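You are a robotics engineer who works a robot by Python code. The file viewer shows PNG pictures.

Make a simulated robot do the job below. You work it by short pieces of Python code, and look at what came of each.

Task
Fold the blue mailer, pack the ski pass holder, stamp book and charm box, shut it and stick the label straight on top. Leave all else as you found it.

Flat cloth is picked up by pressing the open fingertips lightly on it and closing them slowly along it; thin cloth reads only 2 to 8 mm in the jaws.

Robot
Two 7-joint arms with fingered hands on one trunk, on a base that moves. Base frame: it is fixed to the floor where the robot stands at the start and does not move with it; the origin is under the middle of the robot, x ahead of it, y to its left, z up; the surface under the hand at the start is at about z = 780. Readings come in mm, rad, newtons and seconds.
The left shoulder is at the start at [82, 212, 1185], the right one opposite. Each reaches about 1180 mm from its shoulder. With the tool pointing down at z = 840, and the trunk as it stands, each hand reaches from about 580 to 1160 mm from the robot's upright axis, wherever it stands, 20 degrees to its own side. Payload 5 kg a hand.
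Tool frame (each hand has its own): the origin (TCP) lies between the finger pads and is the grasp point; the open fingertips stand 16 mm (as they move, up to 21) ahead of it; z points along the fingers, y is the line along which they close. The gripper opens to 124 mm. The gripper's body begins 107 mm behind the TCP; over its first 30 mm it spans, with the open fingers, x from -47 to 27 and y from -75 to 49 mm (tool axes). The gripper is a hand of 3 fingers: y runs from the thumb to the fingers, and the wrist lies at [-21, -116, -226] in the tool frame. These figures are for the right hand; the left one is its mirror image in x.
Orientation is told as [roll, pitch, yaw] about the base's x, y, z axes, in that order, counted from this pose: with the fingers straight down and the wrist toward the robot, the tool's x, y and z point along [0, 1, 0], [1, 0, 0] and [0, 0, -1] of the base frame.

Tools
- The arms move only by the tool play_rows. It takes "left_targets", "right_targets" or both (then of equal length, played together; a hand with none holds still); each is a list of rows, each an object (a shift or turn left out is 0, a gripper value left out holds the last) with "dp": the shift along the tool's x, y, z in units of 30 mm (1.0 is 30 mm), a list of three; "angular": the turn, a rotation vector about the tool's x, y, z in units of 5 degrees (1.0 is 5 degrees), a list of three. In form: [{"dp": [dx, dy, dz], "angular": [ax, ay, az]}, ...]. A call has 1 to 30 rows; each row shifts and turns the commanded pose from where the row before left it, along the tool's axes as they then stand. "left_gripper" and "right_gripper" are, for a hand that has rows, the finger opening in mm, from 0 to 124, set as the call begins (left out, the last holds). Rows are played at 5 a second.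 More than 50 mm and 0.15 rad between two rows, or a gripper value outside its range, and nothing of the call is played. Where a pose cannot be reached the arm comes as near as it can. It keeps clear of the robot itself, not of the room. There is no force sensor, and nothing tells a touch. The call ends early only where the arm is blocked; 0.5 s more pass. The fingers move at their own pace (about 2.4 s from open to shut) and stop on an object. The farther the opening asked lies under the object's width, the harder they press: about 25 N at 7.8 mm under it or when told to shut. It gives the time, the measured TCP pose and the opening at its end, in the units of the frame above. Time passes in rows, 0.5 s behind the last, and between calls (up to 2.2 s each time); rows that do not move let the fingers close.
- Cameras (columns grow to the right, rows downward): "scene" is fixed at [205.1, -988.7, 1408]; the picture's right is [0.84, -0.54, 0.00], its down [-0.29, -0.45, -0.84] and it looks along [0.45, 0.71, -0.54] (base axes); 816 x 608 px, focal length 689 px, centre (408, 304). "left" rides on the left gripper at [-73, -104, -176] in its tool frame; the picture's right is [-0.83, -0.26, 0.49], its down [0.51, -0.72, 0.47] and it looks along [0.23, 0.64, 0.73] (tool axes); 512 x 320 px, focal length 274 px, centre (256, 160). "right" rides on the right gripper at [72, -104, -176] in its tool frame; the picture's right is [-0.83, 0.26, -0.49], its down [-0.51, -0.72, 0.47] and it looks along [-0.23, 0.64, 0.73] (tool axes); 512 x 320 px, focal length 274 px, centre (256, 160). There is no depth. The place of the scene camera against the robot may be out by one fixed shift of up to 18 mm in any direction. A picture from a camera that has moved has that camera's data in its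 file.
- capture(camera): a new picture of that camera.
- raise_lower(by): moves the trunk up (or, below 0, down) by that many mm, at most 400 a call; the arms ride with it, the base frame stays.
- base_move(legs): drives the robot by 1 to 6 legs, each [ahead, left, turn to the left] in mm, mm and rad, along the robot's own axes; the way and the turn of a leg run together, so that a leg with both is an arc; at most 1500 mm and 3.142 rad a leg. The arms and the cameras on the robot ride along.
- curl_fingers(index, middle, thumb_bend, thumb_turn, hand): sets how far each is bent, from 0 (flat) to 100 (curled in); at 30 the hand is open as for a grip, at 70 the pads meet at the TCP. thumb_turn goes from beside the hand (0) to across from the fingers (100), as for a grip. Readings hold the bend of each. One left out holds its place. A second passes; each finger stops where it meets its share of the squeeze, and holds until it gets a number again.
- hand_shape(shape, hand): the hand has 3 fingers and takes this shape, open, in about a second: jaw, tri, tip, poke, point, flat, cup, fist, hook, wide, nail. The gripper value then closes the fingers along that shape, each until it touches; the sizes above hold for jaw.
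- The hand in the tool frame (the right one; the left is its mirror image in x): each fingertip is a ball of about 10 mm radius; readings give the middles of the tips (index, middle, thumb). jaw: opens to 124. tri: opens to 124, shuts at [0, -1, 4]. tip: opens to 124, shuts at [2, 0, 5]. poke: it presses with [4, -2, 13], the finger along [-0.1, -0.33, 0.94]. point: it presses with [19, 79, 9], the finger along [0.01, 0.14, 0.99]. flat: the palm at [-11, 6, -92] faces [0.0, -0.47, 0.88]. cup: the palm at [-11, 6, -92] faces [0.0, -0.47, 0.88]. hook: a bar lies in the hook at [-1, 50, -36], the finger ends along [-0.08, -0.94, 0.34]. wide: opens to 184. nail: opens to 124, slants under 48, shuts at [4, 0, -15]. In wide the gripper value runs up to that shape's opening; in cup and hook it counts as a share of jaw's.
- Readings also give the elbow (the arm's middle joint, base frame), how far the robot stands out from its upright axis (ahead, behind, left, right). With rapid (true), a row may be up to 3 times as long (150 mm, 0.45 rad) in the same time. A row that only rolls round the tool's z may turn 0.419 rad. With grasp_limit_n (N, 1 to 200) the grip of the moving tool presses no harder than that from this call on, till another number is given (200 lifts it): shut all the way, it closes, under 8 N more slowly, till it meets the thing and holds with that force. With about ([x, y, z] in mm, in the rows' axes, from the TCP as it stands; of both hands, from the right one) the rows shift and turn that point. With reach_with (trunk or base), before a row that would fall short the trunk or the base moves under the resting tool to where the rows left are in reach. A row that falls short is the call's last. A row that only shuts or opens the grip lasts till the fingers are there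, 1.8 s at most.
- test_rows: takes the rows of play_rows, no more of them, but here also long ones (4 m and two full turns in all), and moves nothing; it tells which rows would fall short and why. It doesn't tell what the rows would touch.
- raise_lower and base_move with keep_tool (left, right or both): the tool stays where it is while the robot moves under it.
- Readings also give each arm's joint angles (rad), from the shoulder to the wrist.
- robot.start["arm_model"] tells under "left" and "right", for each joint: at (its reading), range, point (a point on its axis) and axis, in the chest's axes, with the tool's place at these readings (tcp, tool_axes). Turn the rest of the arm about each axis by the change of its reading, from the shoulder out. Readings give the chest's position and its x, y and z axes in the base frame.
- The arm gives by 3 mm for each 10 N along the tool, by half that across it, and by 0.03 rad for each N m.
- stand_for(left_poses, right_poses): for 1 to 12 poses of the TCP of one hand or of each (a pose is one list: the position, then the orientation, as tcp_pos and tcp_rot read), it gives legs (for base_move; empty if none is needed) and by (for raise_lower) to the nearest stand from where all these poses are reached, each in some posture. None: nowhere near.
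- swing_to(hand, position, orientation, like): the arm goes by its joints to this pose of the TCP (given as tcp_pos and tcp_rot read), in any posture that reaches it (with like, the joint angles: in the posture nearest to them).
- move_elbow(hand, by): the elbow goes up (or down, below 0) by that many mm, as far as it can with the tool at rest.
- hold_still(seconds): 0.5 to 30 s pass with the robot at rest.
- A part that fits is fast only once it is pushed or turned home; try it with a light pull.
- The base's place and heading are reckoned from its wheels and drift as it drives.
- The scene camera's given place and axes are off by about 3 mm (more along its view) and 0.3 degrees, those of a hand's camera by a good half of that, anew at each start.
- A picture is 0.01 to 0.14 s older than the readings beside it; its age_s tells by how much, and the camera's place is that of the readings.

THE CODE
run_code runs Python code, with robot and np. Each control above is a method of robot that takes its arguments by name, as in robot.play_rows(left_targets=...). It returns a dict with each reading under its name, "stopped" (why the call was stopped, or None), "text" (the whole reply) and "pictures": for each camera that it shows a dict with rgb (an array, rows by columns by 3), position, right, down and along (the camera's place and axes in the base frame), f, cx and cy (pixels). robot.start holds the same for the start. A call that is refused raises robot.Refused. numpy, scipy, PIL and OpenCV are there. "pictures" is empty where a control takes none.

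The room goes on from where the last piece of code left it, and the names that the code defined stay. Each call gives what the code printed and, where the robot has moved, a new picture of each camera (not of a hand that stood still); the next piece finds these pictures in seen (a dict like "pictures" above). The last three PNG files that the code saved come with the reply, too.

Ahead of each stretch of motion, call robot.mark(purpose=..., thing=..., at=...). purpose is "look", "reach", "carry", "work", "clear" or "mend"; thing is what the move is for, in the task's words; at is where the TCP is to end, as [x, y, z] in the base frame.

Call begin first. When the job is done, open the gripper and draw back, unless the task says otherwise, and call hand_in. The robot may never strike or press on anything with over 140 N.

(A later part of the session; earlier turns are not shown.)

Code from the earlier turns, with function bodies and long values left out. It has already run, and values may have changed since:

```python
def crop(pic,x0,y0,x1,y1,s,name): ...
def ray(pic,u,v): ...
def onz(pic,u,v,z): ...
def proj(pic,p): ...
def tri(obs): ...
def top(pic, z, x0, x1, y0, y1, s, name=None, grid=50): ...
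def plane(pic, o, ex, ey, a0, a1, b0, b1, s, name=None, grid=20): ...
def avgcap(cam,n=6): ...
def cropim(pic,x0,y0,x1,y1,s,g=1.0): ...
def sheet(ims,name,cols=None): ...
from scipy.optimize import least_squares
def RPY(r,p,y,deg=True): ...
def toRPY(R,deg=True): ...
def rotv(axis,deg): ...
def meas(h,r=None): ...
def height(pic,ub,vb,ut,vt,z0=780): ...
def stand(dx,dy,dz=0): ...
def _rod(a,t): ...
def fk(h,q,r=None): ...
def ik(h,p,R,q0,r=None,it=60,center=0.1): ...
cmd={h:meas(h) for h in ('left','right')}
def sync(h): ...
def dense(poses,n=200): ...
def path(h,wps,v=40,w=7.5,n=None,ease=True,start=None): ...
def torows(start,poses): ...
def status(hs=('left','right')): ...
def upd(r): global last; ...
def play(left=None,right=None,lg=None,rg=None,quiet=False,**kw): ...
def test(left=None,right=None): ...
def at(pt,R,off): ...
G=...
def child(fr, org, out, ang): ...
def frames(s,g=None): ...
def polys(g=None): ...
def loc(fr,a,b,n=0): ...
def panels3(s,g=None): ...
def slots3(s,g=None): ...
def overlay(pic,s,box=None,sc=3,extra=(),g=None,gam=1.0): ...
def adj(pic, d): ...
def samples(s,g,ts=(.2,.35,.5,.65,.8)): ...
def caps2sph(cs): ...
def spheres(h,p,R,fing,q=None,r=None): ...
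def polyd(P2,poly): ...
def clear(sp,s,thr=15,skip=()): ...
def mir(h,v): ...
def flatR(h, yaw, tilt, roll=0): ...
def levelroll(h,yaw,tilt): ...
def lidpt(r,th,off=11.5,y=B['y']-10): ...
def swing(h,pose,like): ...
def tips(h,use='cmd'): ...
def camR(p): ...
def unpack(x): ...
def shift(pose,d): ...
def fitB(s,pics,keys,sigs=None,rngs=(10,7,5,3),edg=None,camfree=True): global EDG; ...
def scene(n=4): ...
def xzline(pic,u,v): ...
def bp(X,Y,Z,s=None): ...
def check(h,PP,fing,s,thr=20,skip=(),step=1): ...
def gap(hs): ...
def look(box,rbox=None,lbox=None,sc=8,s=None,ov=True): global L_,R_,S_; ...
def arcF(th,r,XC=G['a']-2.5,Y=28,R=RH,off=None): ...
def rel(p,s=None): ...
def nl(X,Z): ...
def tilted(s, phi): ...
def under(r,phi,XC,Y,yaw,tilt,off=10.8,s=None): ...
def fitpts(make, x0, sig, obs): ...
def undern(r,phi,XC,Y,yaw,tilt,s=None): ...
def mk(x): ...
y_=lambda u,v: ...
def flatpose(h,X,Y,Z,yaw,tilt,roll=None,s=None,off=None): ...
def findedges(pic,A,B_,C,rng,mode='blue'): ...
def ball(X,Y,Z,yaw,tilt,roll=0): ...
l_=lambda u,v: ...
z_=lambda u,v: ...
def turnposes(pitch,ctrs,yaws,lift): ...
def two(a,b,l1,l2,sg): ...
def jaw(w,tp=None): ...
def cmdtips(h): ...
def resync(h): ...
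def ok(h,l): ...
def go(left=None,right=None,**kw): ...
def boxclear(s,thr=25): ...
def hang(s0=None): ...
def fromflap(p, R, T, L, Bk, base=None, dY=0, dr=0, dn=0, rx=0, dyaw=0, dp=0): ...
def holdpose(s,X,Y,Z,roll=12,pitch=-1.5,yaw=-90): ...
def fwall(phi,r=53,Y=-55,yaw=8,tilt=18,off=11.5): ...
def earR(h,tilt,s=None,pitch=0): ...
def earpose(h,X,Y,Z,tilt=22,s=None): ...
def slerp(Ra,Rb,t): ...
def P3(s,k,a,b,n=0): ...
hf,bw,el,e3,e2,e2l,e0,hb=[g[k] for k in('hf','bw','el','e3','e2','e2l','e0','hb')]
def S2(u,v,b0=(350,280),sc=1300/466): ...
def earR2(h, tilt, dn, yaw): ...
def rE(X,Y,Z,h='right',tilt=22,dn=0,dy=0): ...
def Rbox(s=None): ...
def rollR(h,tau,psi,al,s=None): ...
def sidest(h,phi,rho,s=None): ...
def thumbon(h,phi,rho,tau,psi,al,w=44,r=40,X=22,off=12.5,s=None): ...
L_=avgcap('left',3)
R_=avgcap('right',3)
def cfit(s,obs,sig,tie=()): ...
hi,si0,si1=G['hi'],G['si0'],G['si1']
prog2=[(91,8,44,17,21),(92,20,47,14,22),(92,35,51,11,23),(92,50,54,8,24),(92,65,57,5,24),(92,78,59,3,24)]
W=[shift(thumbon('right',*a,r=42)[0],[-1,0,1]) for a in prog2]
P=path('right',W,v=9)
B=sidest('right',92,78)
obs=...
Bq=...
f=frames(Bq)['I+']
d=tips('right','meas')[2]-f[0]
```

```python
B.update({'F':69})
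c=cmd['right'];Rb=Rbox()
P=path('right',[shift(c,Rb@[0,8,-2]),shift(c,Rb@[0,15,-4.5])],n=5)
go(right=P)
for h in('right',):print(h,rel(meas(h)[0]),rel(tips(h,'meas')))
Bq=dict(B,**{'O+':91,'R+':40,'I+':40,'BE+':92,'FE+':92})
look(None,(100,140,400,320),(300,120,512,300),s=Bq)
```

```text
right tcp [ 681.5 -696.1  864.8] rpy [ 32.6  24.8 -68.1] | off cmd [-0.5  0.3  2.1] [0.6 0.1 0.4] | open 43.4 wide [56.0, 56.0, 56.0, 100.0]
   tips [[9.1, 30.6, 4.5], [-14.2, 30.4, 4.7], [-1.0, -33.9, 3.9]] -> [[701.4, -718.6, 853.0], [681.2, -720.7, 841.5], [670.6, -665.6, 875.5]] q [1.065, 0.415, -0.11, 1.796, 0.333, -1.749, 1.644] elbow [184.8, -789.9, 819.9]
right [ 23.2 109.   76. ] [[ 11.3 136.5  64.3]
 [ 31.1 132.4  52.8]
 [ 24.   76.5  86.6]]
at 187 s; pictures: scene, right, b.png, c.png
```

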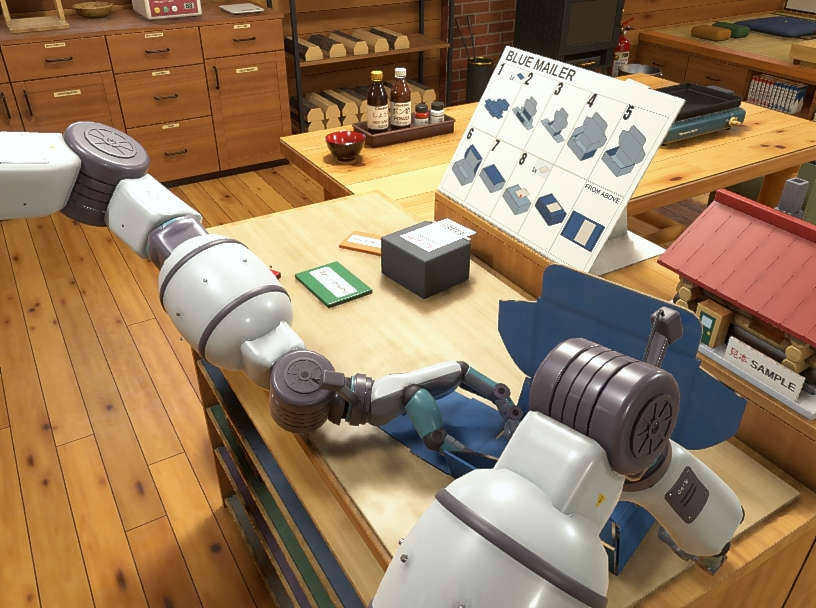

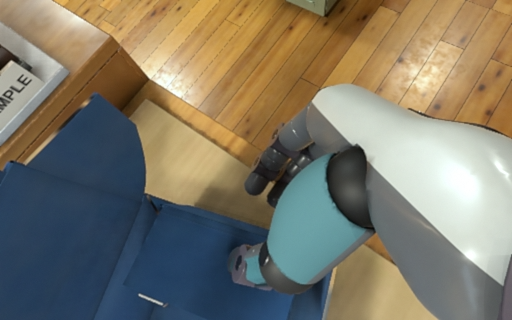

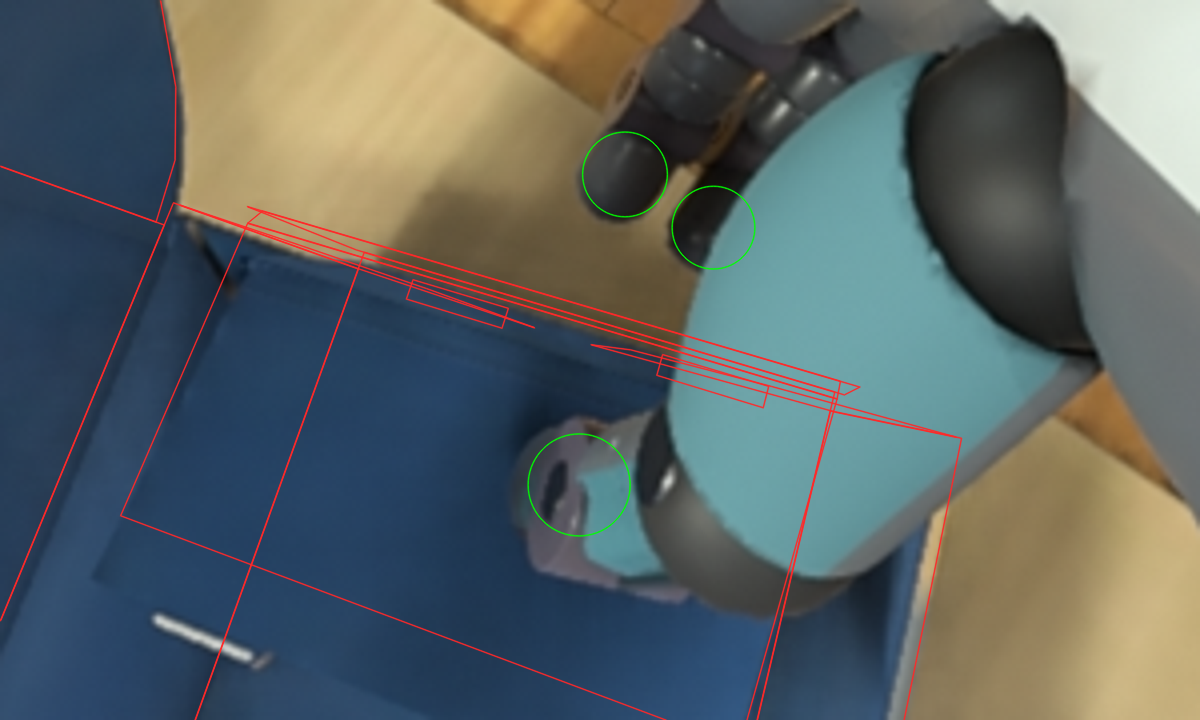

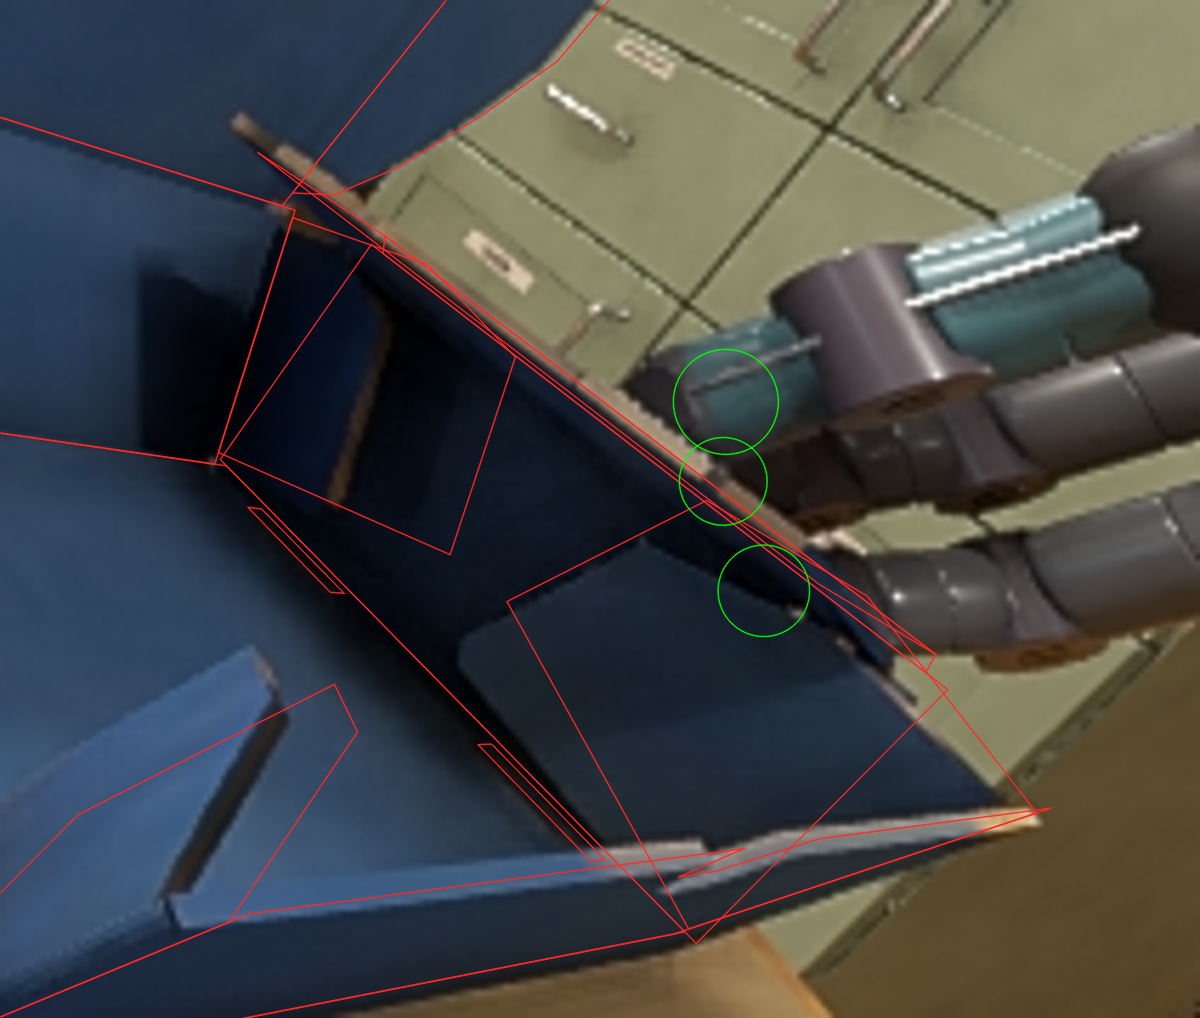

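```python
c=cmd['right'];Rb=Rbox()
P=path('right',[shift(c,Rb@[0,-2,18]),shift(c,Rb@[0,6,28]),shift(c,Rb@[0,20,32])],n=7)
robot.mark(purpose='mend',thing='blue mailer right side wall',at=[float(v) for v in P[-1][0]])
go(right=P)
for h in('right',):print(h,rel(meas(h)[0]),rel(tips(h,'meas')))
Bq=dict(B,**{'O+':84,'R+':21,'I+':21,'BE+':88,'FE+':88})
look(None,(100,140,400,320),(280,80,512,300),s=Bq)
```

```text
right tcp [ 689.3 -714.4  893.7] rpy [ 32.6  24.3 -68.2] | off cmd [ 1.1  1.1 -0.9] [ 0.1 -0.1  0.3] | open 44.9 wide [56.0, 56.0, 55.0, 100.0]
   tips [[9.1, 30.6, 4.5], [-14.2, 30.4, 4.7], [0.2, -33.9, 4.8]] -> [[709.2, -737.0, 882.1], [689.1, -739.2, 870.6], [679.8, -683.2, 904.1]] q [1.112, 0.442, -0.099, 1.782, 0.36, -1.78, 1.625] elbow [197.9, -799.0, 841.0]
right [ 21.4 128.7 105. ] [[  9.5 156.3  93.5]
 [ 29.4 152.3  82. ]
 [ 20.7  96.  115.2]]
at 189 s; pictures: scene, right, b.png, c.png
```

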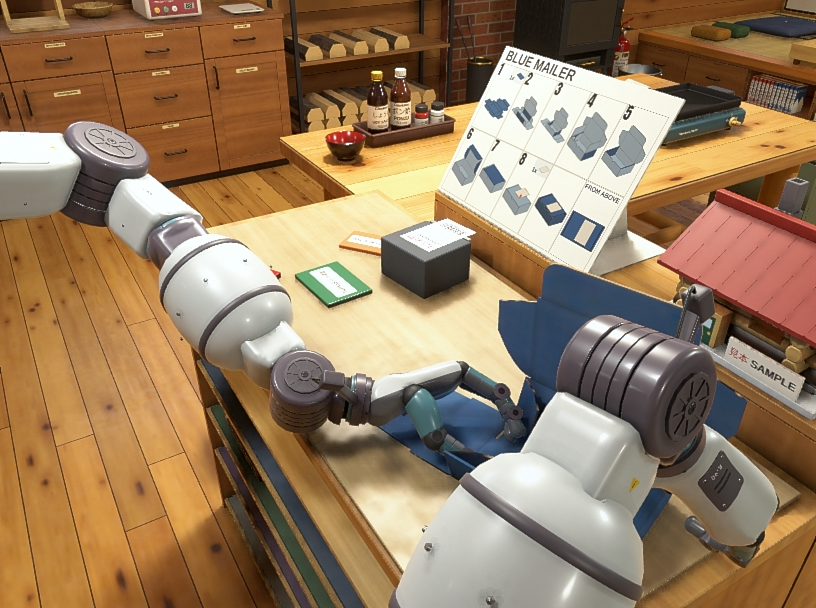

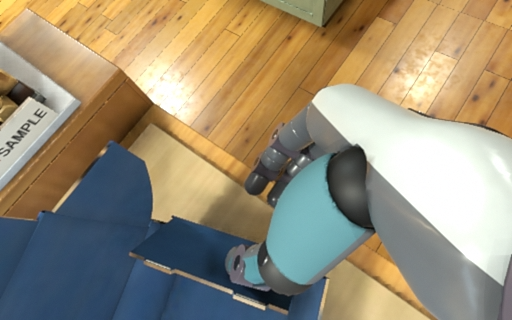

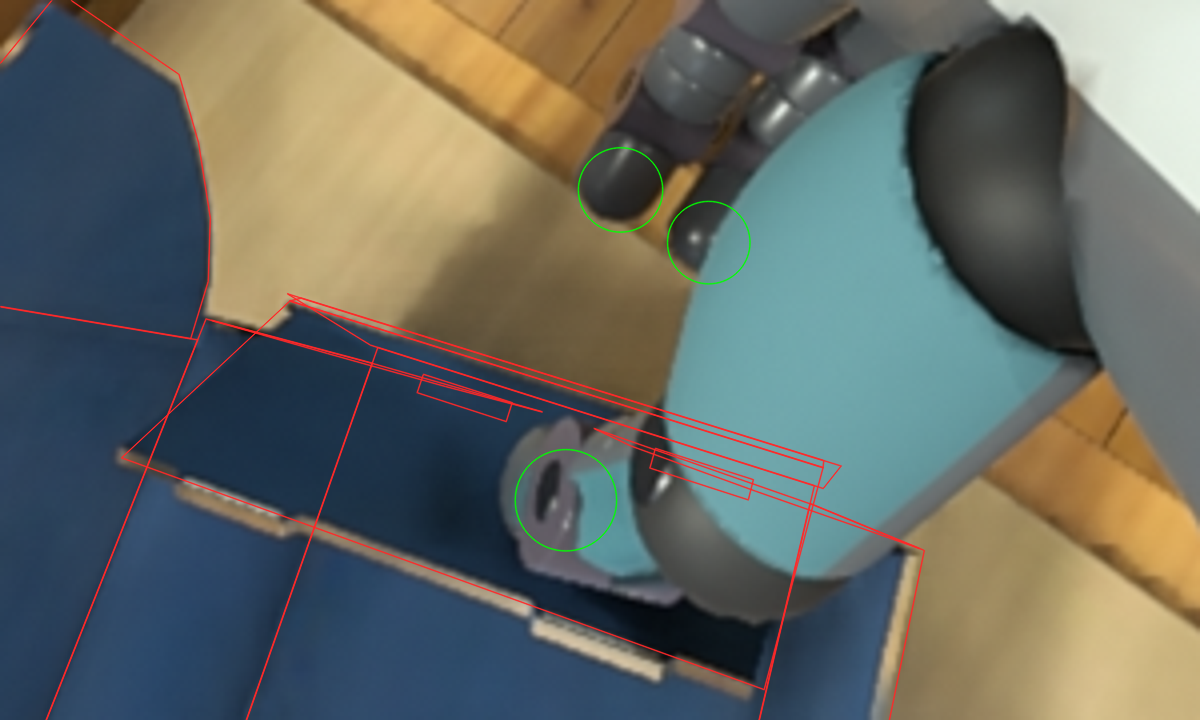

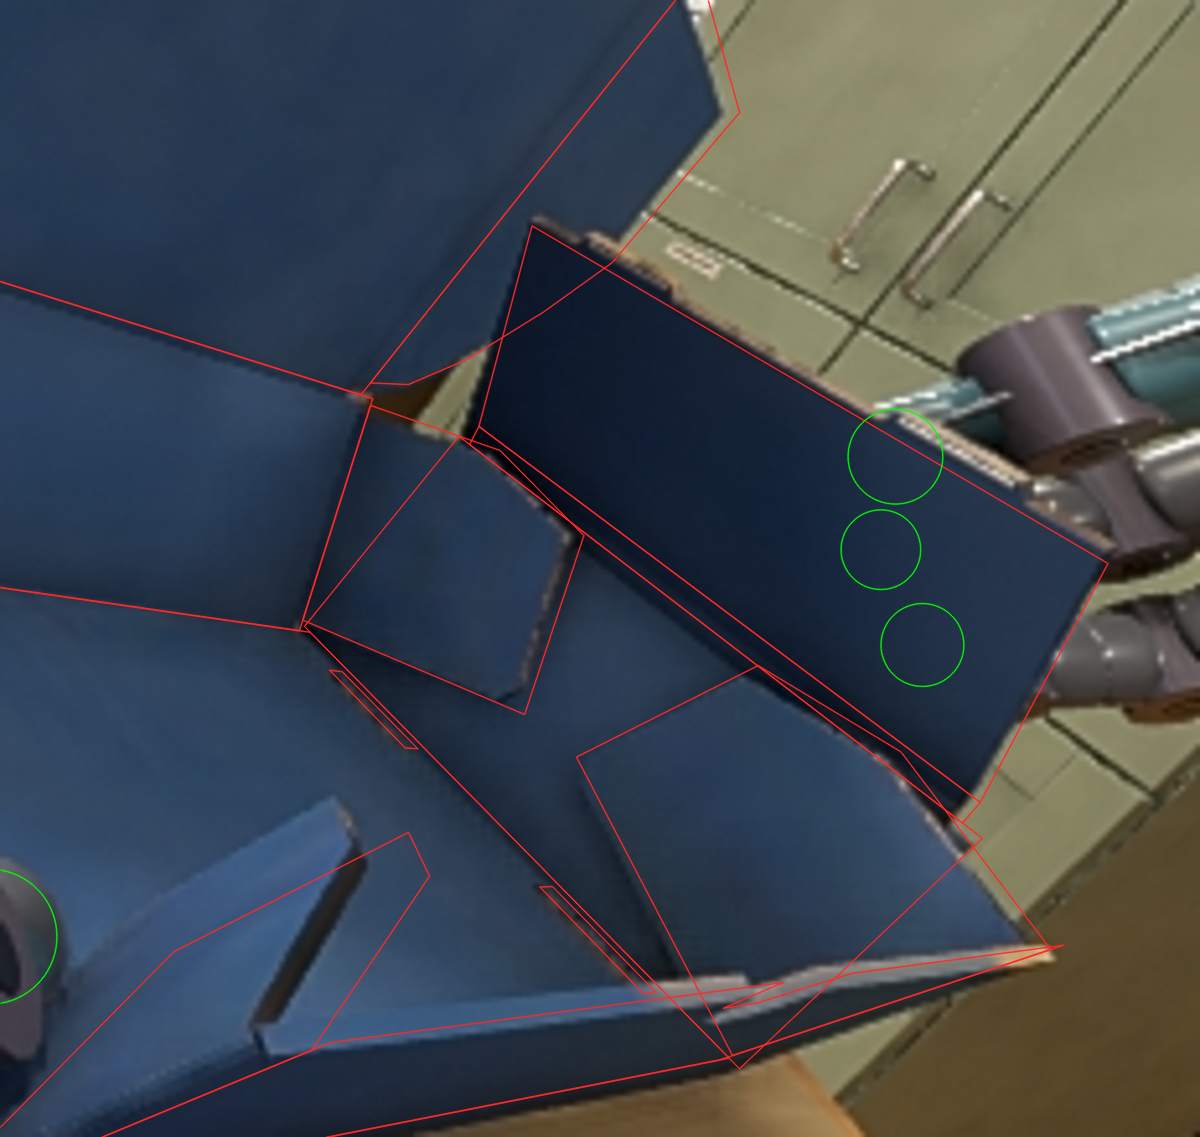

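```python
B=dict(Bq);Bt=B
cl=cmd['left'];oL=np.array([0,-1.5,0])
P=[shift(cl,[0,0,6]),shift(cl,[0,0,12])]+path('left',[shift(rE(0,105,30,'left',23,5,2),oL),shift(rE(0,126,32,'left'),oL)],n=5,start=shift(cl,[0,0,12]))
robot.mark(purpose='reach',thing='blue mailer front and back walls',at=[float(v) for v in rE(0,92,32,'left')[0]])
go(left=P,quiet=True)
go(left=[P[-1]]*10,lg=172)
S_=scene();L_=avgcap('left',3);R_=avgcap('right',3)
for h in('left','right'):print(h,rel(meas(h)[0]),rel(tips(h,'meas')))
Bq=dict(B,F=76,B=78,**{'FE-':90,'BE-':85})
look((350,280,816,608),(0,100,400,320),(120,60,512,320),s=Bq)
```

```text
left tcp [ 630.3 -467.1  821.3] rpy [-68.    0.1  18. ] | off cmd [-0.2 -0.2 -0.5] [-0.   0.1 -0.1] | open 171.7 wide [18.0, 19.0, 0.0, 100.0]
   tips [[-9.0, 95.0, -13.5], [15.9, 94.9, -11.8], [-0.4, -97.0, -15.6]] -> [[717.8, -429.0, 834.6], [715.3, -421.6, 810.9], [533.6, -483.5, 827.6]] q [1.799, 0.66, -1.843, 1.855, 2.801, 0.693, -0.038] elbow [317.5, 88.1, 1053.8]
left [   0.8 -124.4   31.5] [[ -94.3 -133.5   44.6]
 [ -94.1 -141.2   20.9]
 [  97.7 -138.9   37.9]]
right [ 19.9 130.1 104.1] [[  8.  157.8  92.5]
 [ 28.9 154.   79.8]
 [ 19.3  99.9 115.4]]
at 194 s; pictures: scene, left, a.png, b.png, c.png
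```

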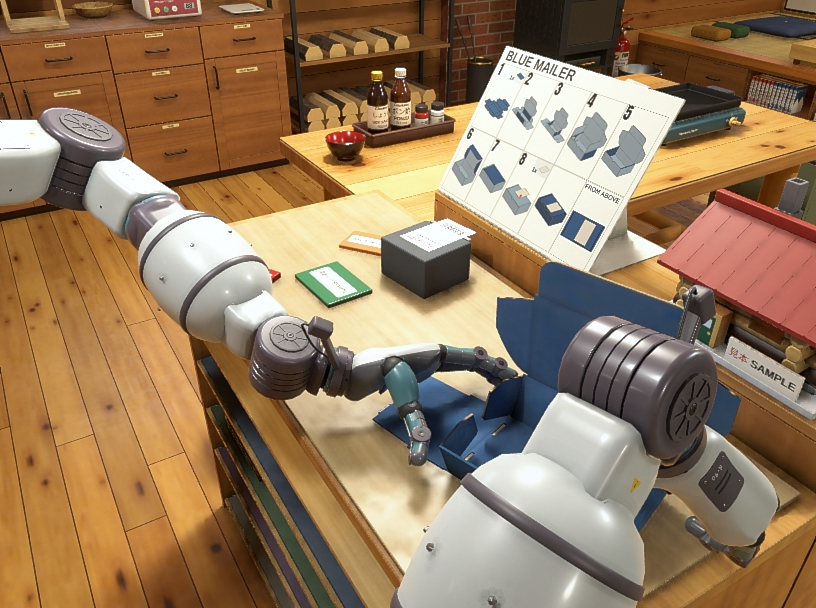

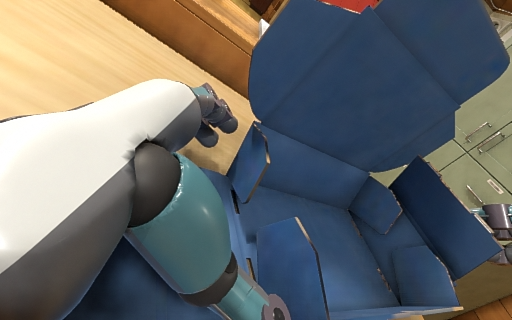

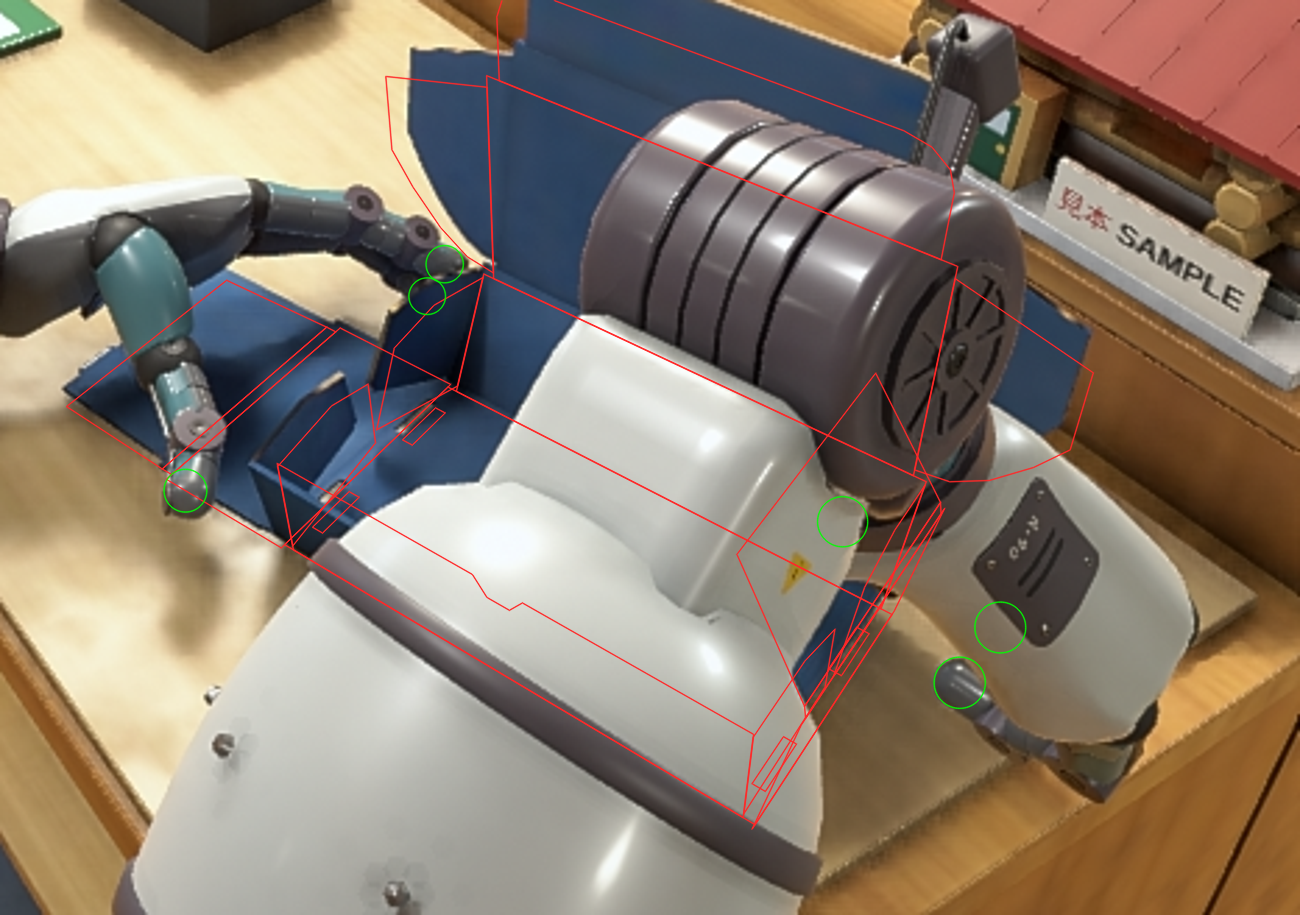

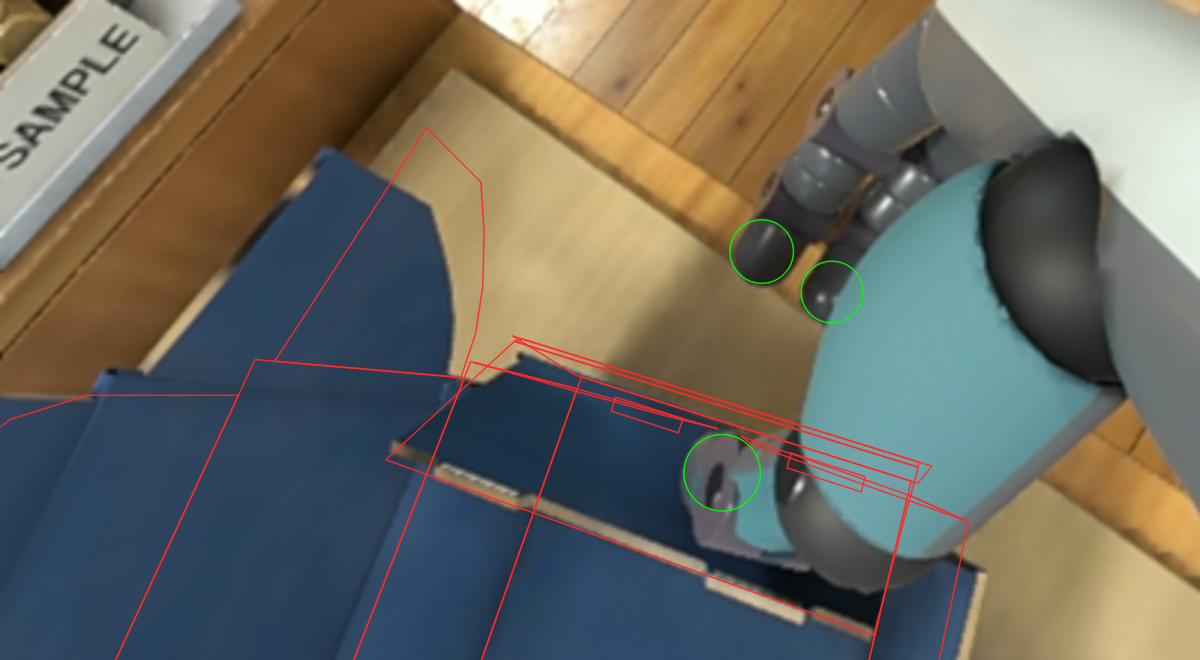

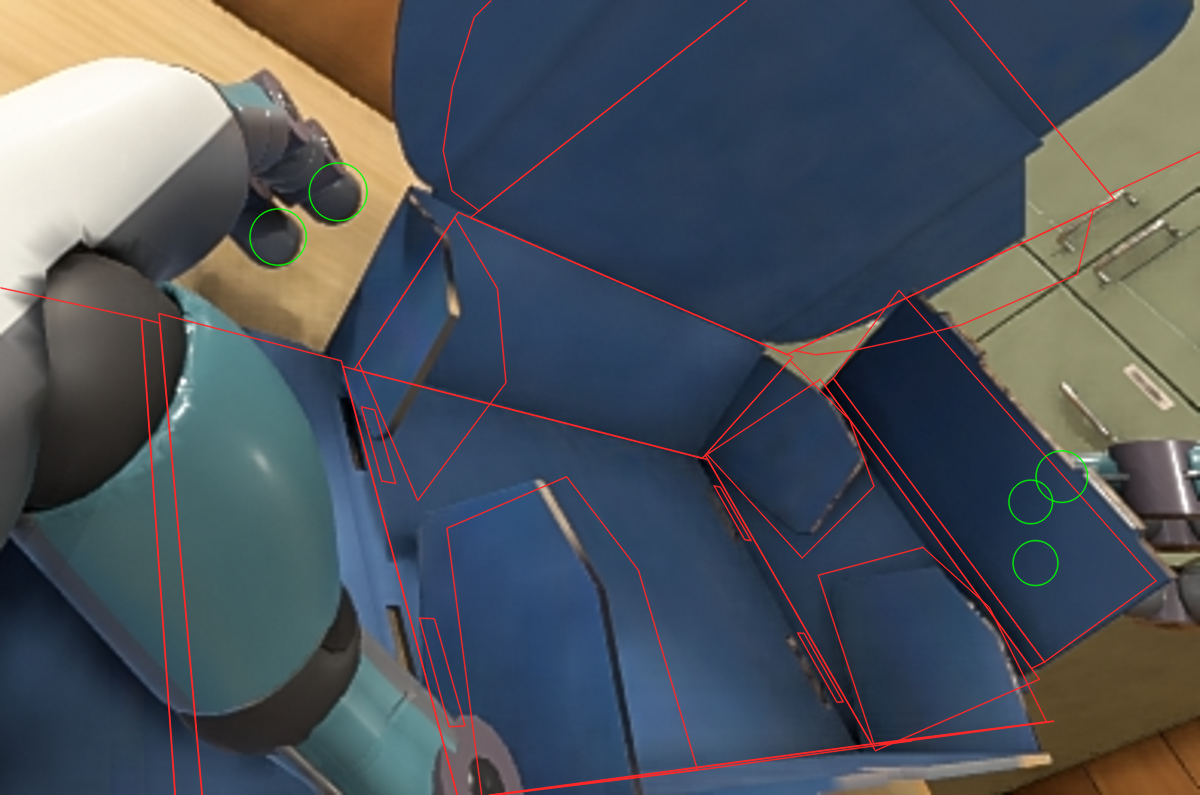

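```python
obs=[(S_,(350,280),1300/466,[('I-',hi,si1,64,388),('I-',hi,-si1,226,272),('F',hf,-bw-1.5,250,463),('B',hb,-bw-1.5,485,265),('W-',G['wl'],G['w2'],411,49),('FE-',el-2,e3,343,375),('base',-21.5,-103,398,433),('base',-49.5,-103,432,405)]),
(L_,(120,60),1200/392,[('base',-49.5,-103,345,397),('base',-21.5,-103,360,468),('base',21.5,-103,393,608),('B',hb,-bw-1.5,415,188),('B',hb,bw+1.5,765,345),('B',0,bw,703,459),('F',hf,bw+1.5,1050,760),('I+',hi,-si1,915,293),('I+',hi,si1,1168,578),('L',G['ld'],99,1042,140),('FE-',el-2,e3,540,483),('BE-',el-2,e3,455,315)]),
(R_,(0,100),3,[('I+',hi,-si1,393,445),('I+',hi,si1,873,637),('O+',64.5,-68,520,355),('F',hf,bw+1.5,980,572),('L',G['ld'],99,107,372),('W+',G['wl'],G['w2'],327,149)])]
B=cfit(dict(Bq,F=69,B=70),obs,{'x':8,'y':8,'yaw':3,'F':10,'B':10,'L':3,'O+':10,'R+':10,'FE-':20,'BE-':20},tie=[('I+','R+')])
for h in('left','right'):print(h,rel(meas(h)[0]),rel(tips(h,'meas')))
overlay(L_,B,(120,60,512,320),3).save('c.png')
```

```text
{'x': 667.2, 'y': -575.3, 'yaw': -163.3, 'F': 72.3, 'B': 69.3, 'L': 25.4, 'O+': 78.9, 'R+': 20.4, 'FE-': 89.1, 'BE-': 78.8} err [2.2 1.9 3.7 3.  2.1 1.5 1.6 2.2 0.7 0.9 0.4 2.2 2.  3.1 4.9 1.  1.6 3.8 3.2 2.6 0.8 3.  3.6 1.6 3.5 3.1]
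left [   4.2 -114.4   31.5] [[ -90.6 -125.9   44.7]
 [ -90.2 -133.5   20.9]
 [ 101.5 -126.4   38. ]]
right [ 17.  140.6 104.1] [[  4.5 167.9  92.6]
 [ 25.4 164.7  79.8]
 [ 17.2 110.4 115.4]]
at 194 s; pictures: c.png
```

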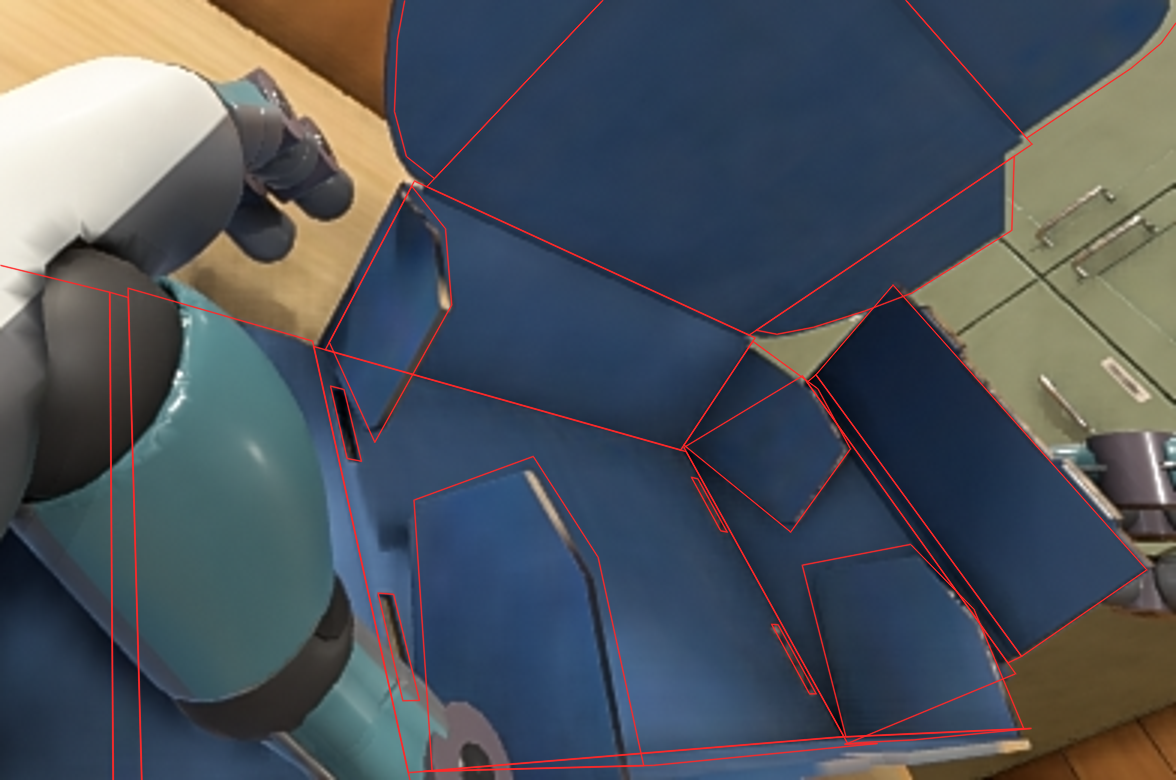

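```python
Bt=B
Lq=rE(0,87,29,'left')
P=[cmd['left']]*1+path('left',[Lq],n=4)
go(left=P,lg=184,quiet=True);print(rel(tips('left','meas')))
robot.mark(purpose='work',thing='blue mailer front and back walls',at=[float(v) for v in Lq[0]])
go(left=[Lq]*12,lg=122,grasp_limit_n=22)
for h in('left','right'):print(h,rel(meas(h)[0]),rel(tips(h,'meas')))
Bq=dict(B,F=90,B=90,L=5)
look((350,280,816,608),(0,100,400,320),(120,60,512,320),s=Bq)
```

```text
[[-101.8 -103.1   40.9]
 [-102.1 -112.7   18.1]
 [ 103.4 -107.5   34.4]]
left tcp [ 641.2 -489.8  818.2] rpy [-68.2  -0.4  17.1] | off cmd [-1.   2.3 -0.5] [-0.1 -0.5  0.4] | open 139.1 wide [30.0, 28.0, 38.0, 97.0]
   tips [[-8.7, 77.2, -2.5], [15.9, 76.1, 2.9], [-0.1, -72.8, 0.2]] -> [[715.2, -468.0, 827.7], [713.1, -464.4, 802.9], [571.7, -511.4, 817.7]] q [1.808, 0.604, -1.85, 1.803, 2.796, 0.677, -0.023] elbow [326.7, 69.6, 1050.0]
left [  0.3 -89.5  28.5] [[-76.8 -89.2  38. ]
 [-75.9 -93.2  13.1]
 [ 73.1 -88.8  28.2]]
right [ 17.3 140.6 104.3] [[  4.8 167.9  92.8]
 [ 26.3 164.5  80.4]
 [ 17.9 110.2 115.2]]
at 199 s; pictures: scene, left, a.png, b.png, c.png
```

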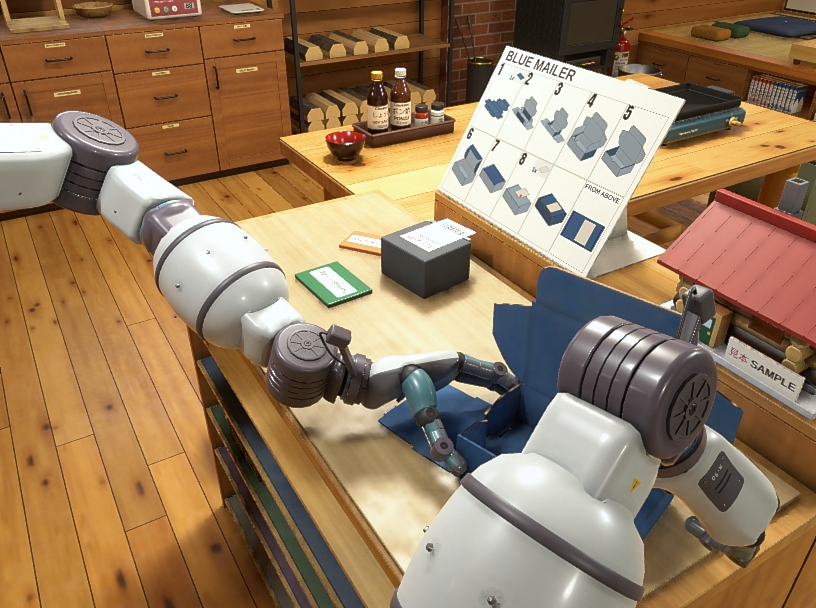

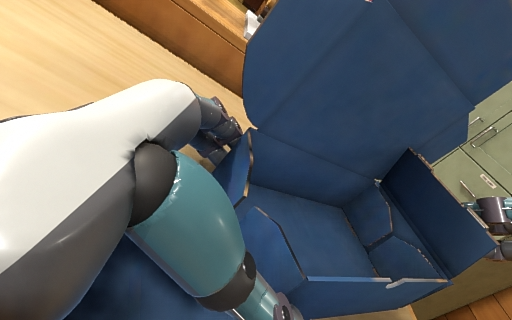

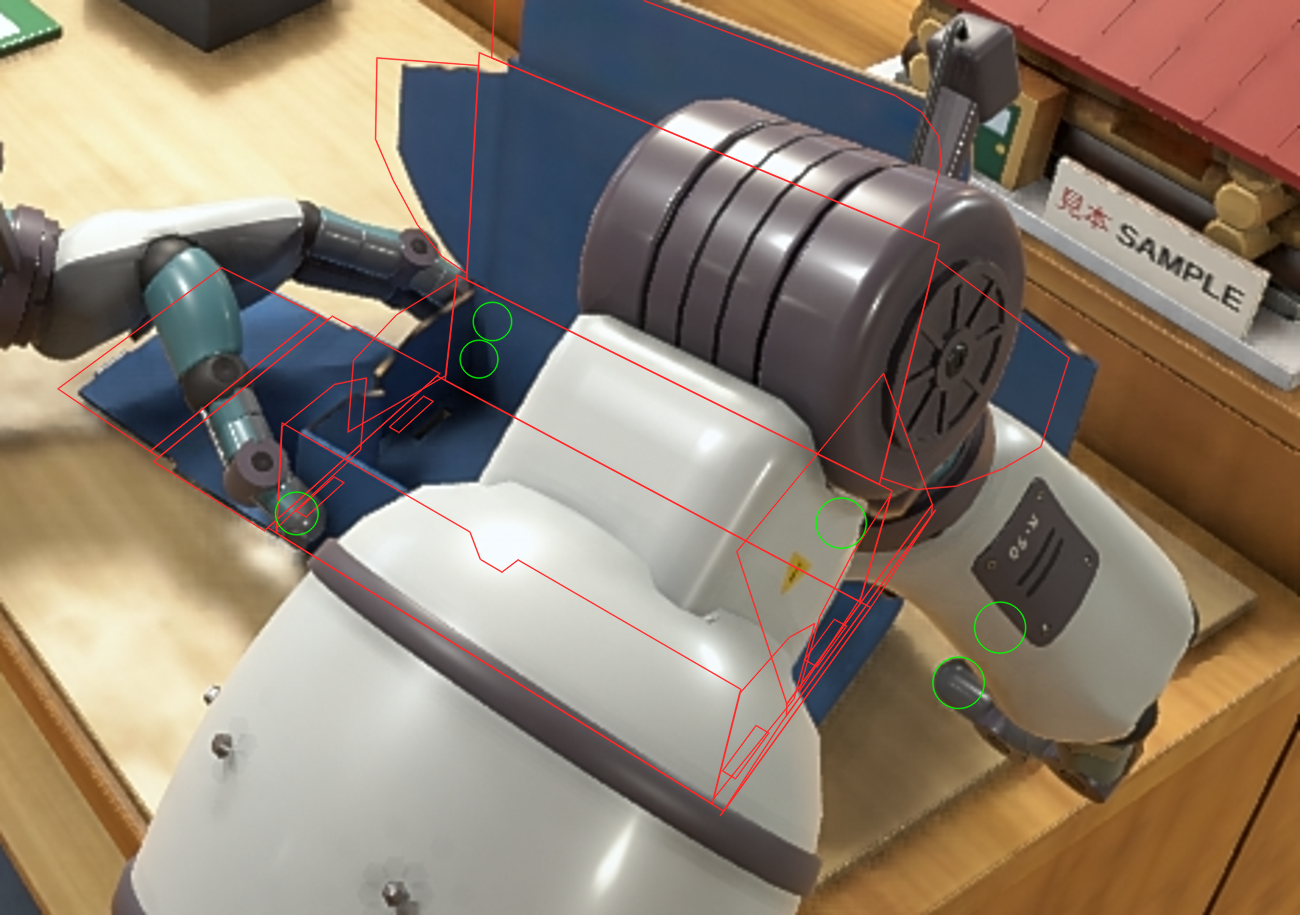

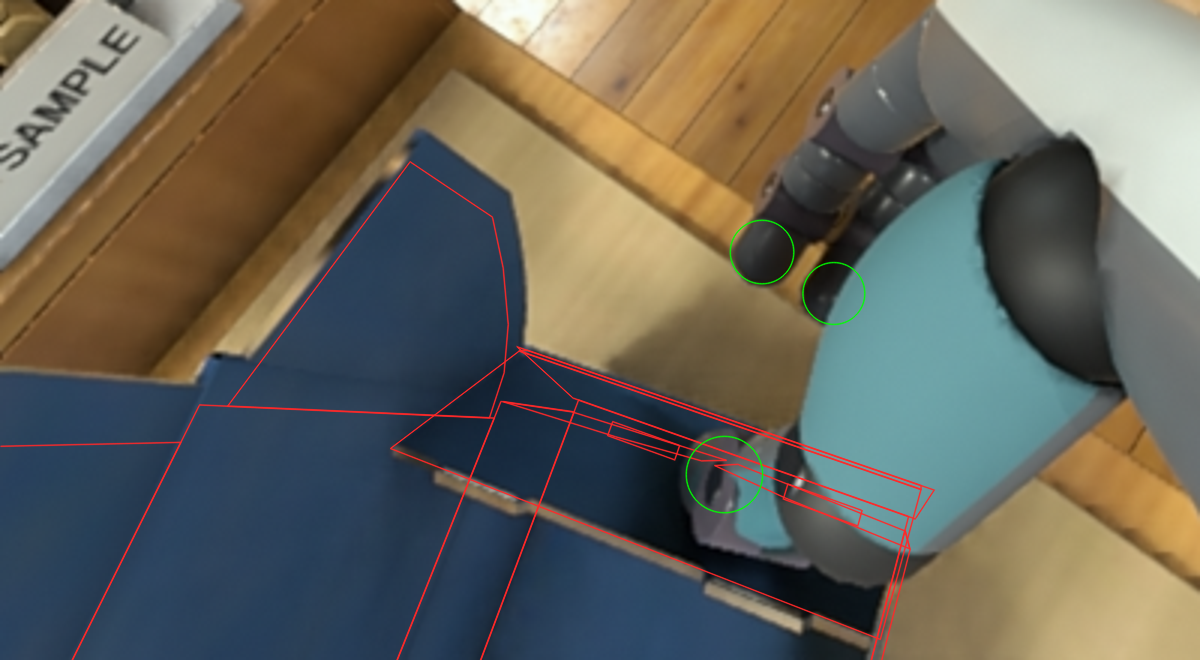

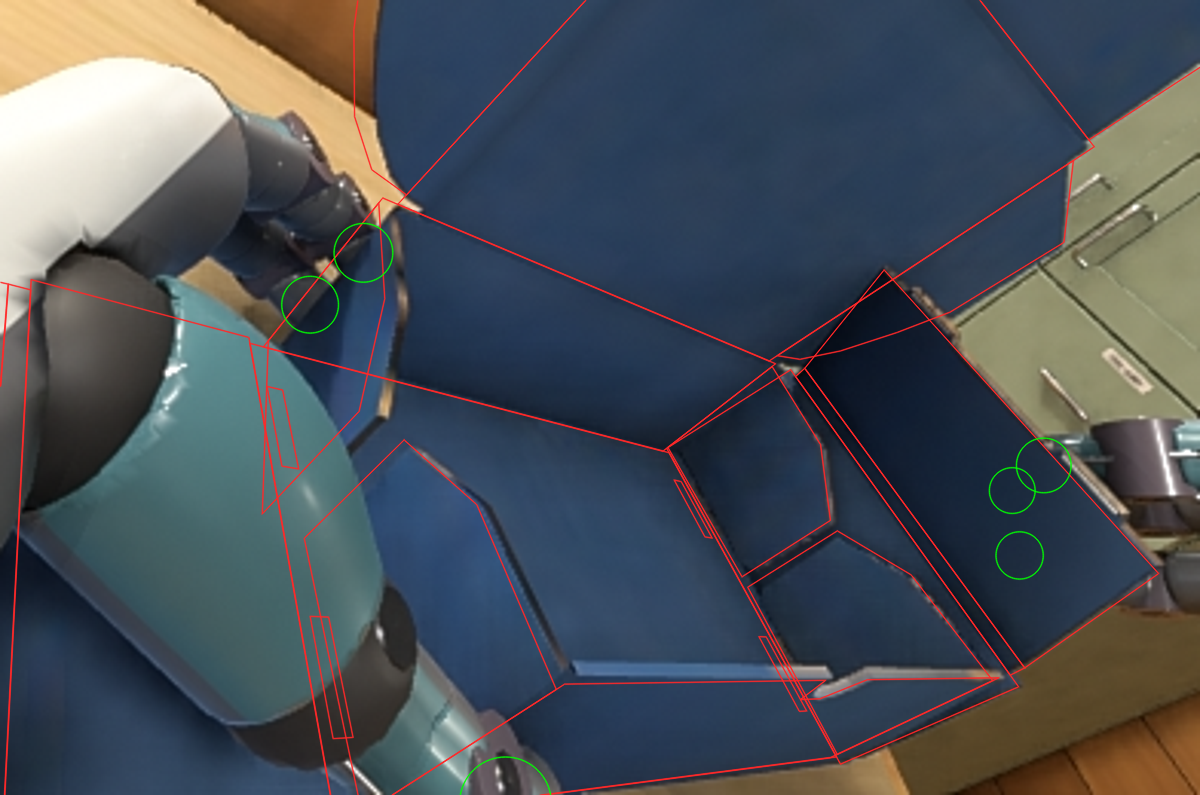

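```python
obs=[(S_,(350,280),1300/466,[('I-',hi,si1,78,398),('F',hf,-bw-1.5,302,433),('B',hb,-bw-1.5,473,292),('W-',G['wl'],G['w2'],402,66),('base',-21.5,-103,415,443),('base',-49.5,-103,452,415)]),
(L_,(120,60),1200/392,[('B',hb,-bw-1.5,403,206),('B',hb,bw+1.5,785,367),('F',hf,-bw-1.5,572,668),('F',hf,bw+1.5,1003,674),('I+',hi,-si1,886,269),('I+',hi,si1,1158,574),('L',G['ld'],99,1090,146),('O+',0,68,842,763),('O+',64.5,68,1020,684)]),
(R_,(0,100),3,[('I+',hi,-si1,393,450),('I+',hi,si1,868,643),('O+',64.5,-68,526,346),('L',G['ld'],99,215,356),('W+',G['wl'],G['w2'],420,131)])]
B=cfit(dict(Bq,F=91,B=90),obs,{'x':8,'y':12,'yaw':3,'z':2,'rx':2,'F':10,'B':10,'L':10,'O+':10,'R+':10},tie=[('I+','R+')])
for h in('left','right'):print(h,rel(meas(h)[0]),rel(tips(h,'meas')))
f=frames(B)['I+'];d=tips('right','meas')[2]-f[0];print('thumb in I',d@f[1],d@f[2],d@f[3],'hinge',rel(f[0]),'corner',rel(loc(f,hi,-si1)))
overlay(L_,B,(120,60,512,320),3).save('c.png')
```

```text
{'x': 671.0, 'y': -583.9, 'yaw': -163.9, 'z': 787.2, 'rx': 0.3, 'F': 92.0, 'B': 89.7, 'L': 4.5, 'O+': 86.8, 'R+': 16.5} err [1.1 1.1 3.  1.1 0.5 1.9 2.3 0.6 1.  0.1 0.6 0.7 2.2 2.6 1.  1.5 3.2 2.7 1.5 2.2]
left [  2.6 -98.5  31.5] [[ -74.6  -98.9   40.9]
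 [ -73.6 -103.2   16.1]
 [  75.3  -97.    31.1]]
right [ 17.1 132.4 105.1] [[  4.3 159.5  93.3]
 [ 25.8 156.2  81. ]
 [ 18.  102.1 116.3]]
thumb in I 44.91567692105512 18.018744580260456 -15.127238406920558 hinge [  0.  111.3  69.8] corner [-61.4  81.1 122.5]
at 199 s; pictures: c.png
```

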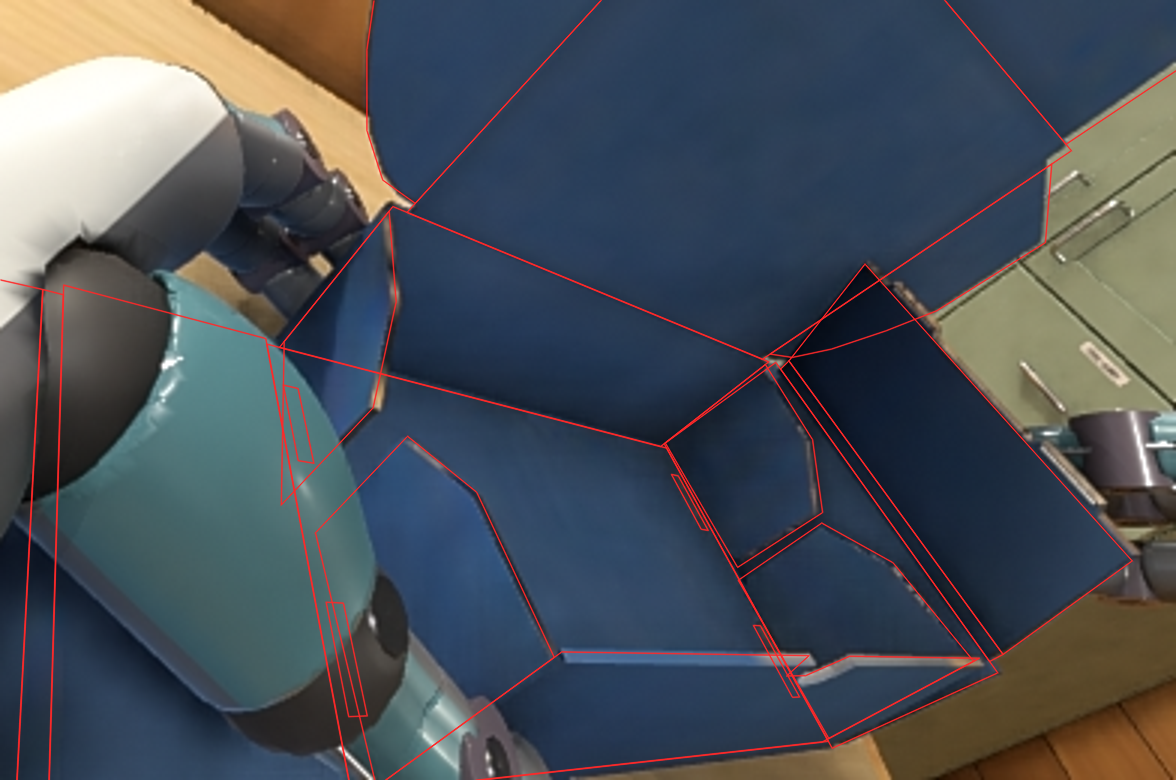

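```python
B['rx']=0;B['z']=788
prog2=[(91,36,59,3,24),(91.5,50,59,3,24),(91.5,65,59,3,24),(91.5,78,59,2,24),(91.5,86,60,2,23)]
W=[shift(thumbon('right',*a,r=43,off=15,X=19)[0],[-.5,-.5,0]) for a in prog2]
P=path('right',W,v=8);print(len(P))
robot.mark(purpose='work',thing='blue mailer right side wall',at=[float(v) for v in W[-1][0]])
go(right=P);status(['left'])
Bq=dict(sidest('right',91.5,86),L=20)
for h in('left','right'):print(h,rel(meas(h)[0]),rel(tips(h,'meas')))
look(None,(0,100,400,320),(200,60,512,320),s=Bq)
```

```text
8
right tcp [ 678.7 -678.7  862.9] rpy [ 30.7  23.1 -71.7] | off cmd [ 1.4 -0.4 -0. ] [0.  0.2 0.1] | open 43.2 wide [56.0, 56.0, 57.0, 100.0]
   tips [[9.1, 30.6, 4.5], [-15.5, 32.0, 4.9], [-0.1, -35.6, 3.7]] -> [[697.3, -702.5, 851.6], [676.2, -705.5, 839.2], [669.7, -645.8, 873.9]] q [1.075, 0.396, -0.157, 1.82, 0.264, -1.803, 1.7] elbow [190.6, -776.8, 819.5]
left tcp [ 641.  -489.7  818. ] rpy [-68.2  -0.7  17. ] | off cmd [-1.2  2.4 -0.7] [-0.  -0.7  0.3] | open 138.3 wide [30.0, 28.0, 38.0, 97.0]
   tips [[-8.7, 76.6, -1.3], [15.9, 76.1, 2.9], [-0.1, -72.8, 0.2]] -> [[714.8, -469.3, 827.5], [713.0, -464.4, 803.1], [571.4, -511.1, 817.1]] q [1.806, 0.606, -1.85, 1.801, 2.791, 0.677, -0.023] elbow [326.7, 69.6, 1050.0]
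left [  2.7 -98.9  30. ] [[ -73.8  -98.    39.4]
 [ -73.5 -103.2   15. ]
 [  75.5  -97.5   29.3]]
right [18.7 93.2 74.9] [[  7.5 121.2  63.6]
 [ 28.6 118.3  51.2]
 [ 18.3  59.1  85.9]]
at 201 s; pictures: scene, right, b.png, c.png
```

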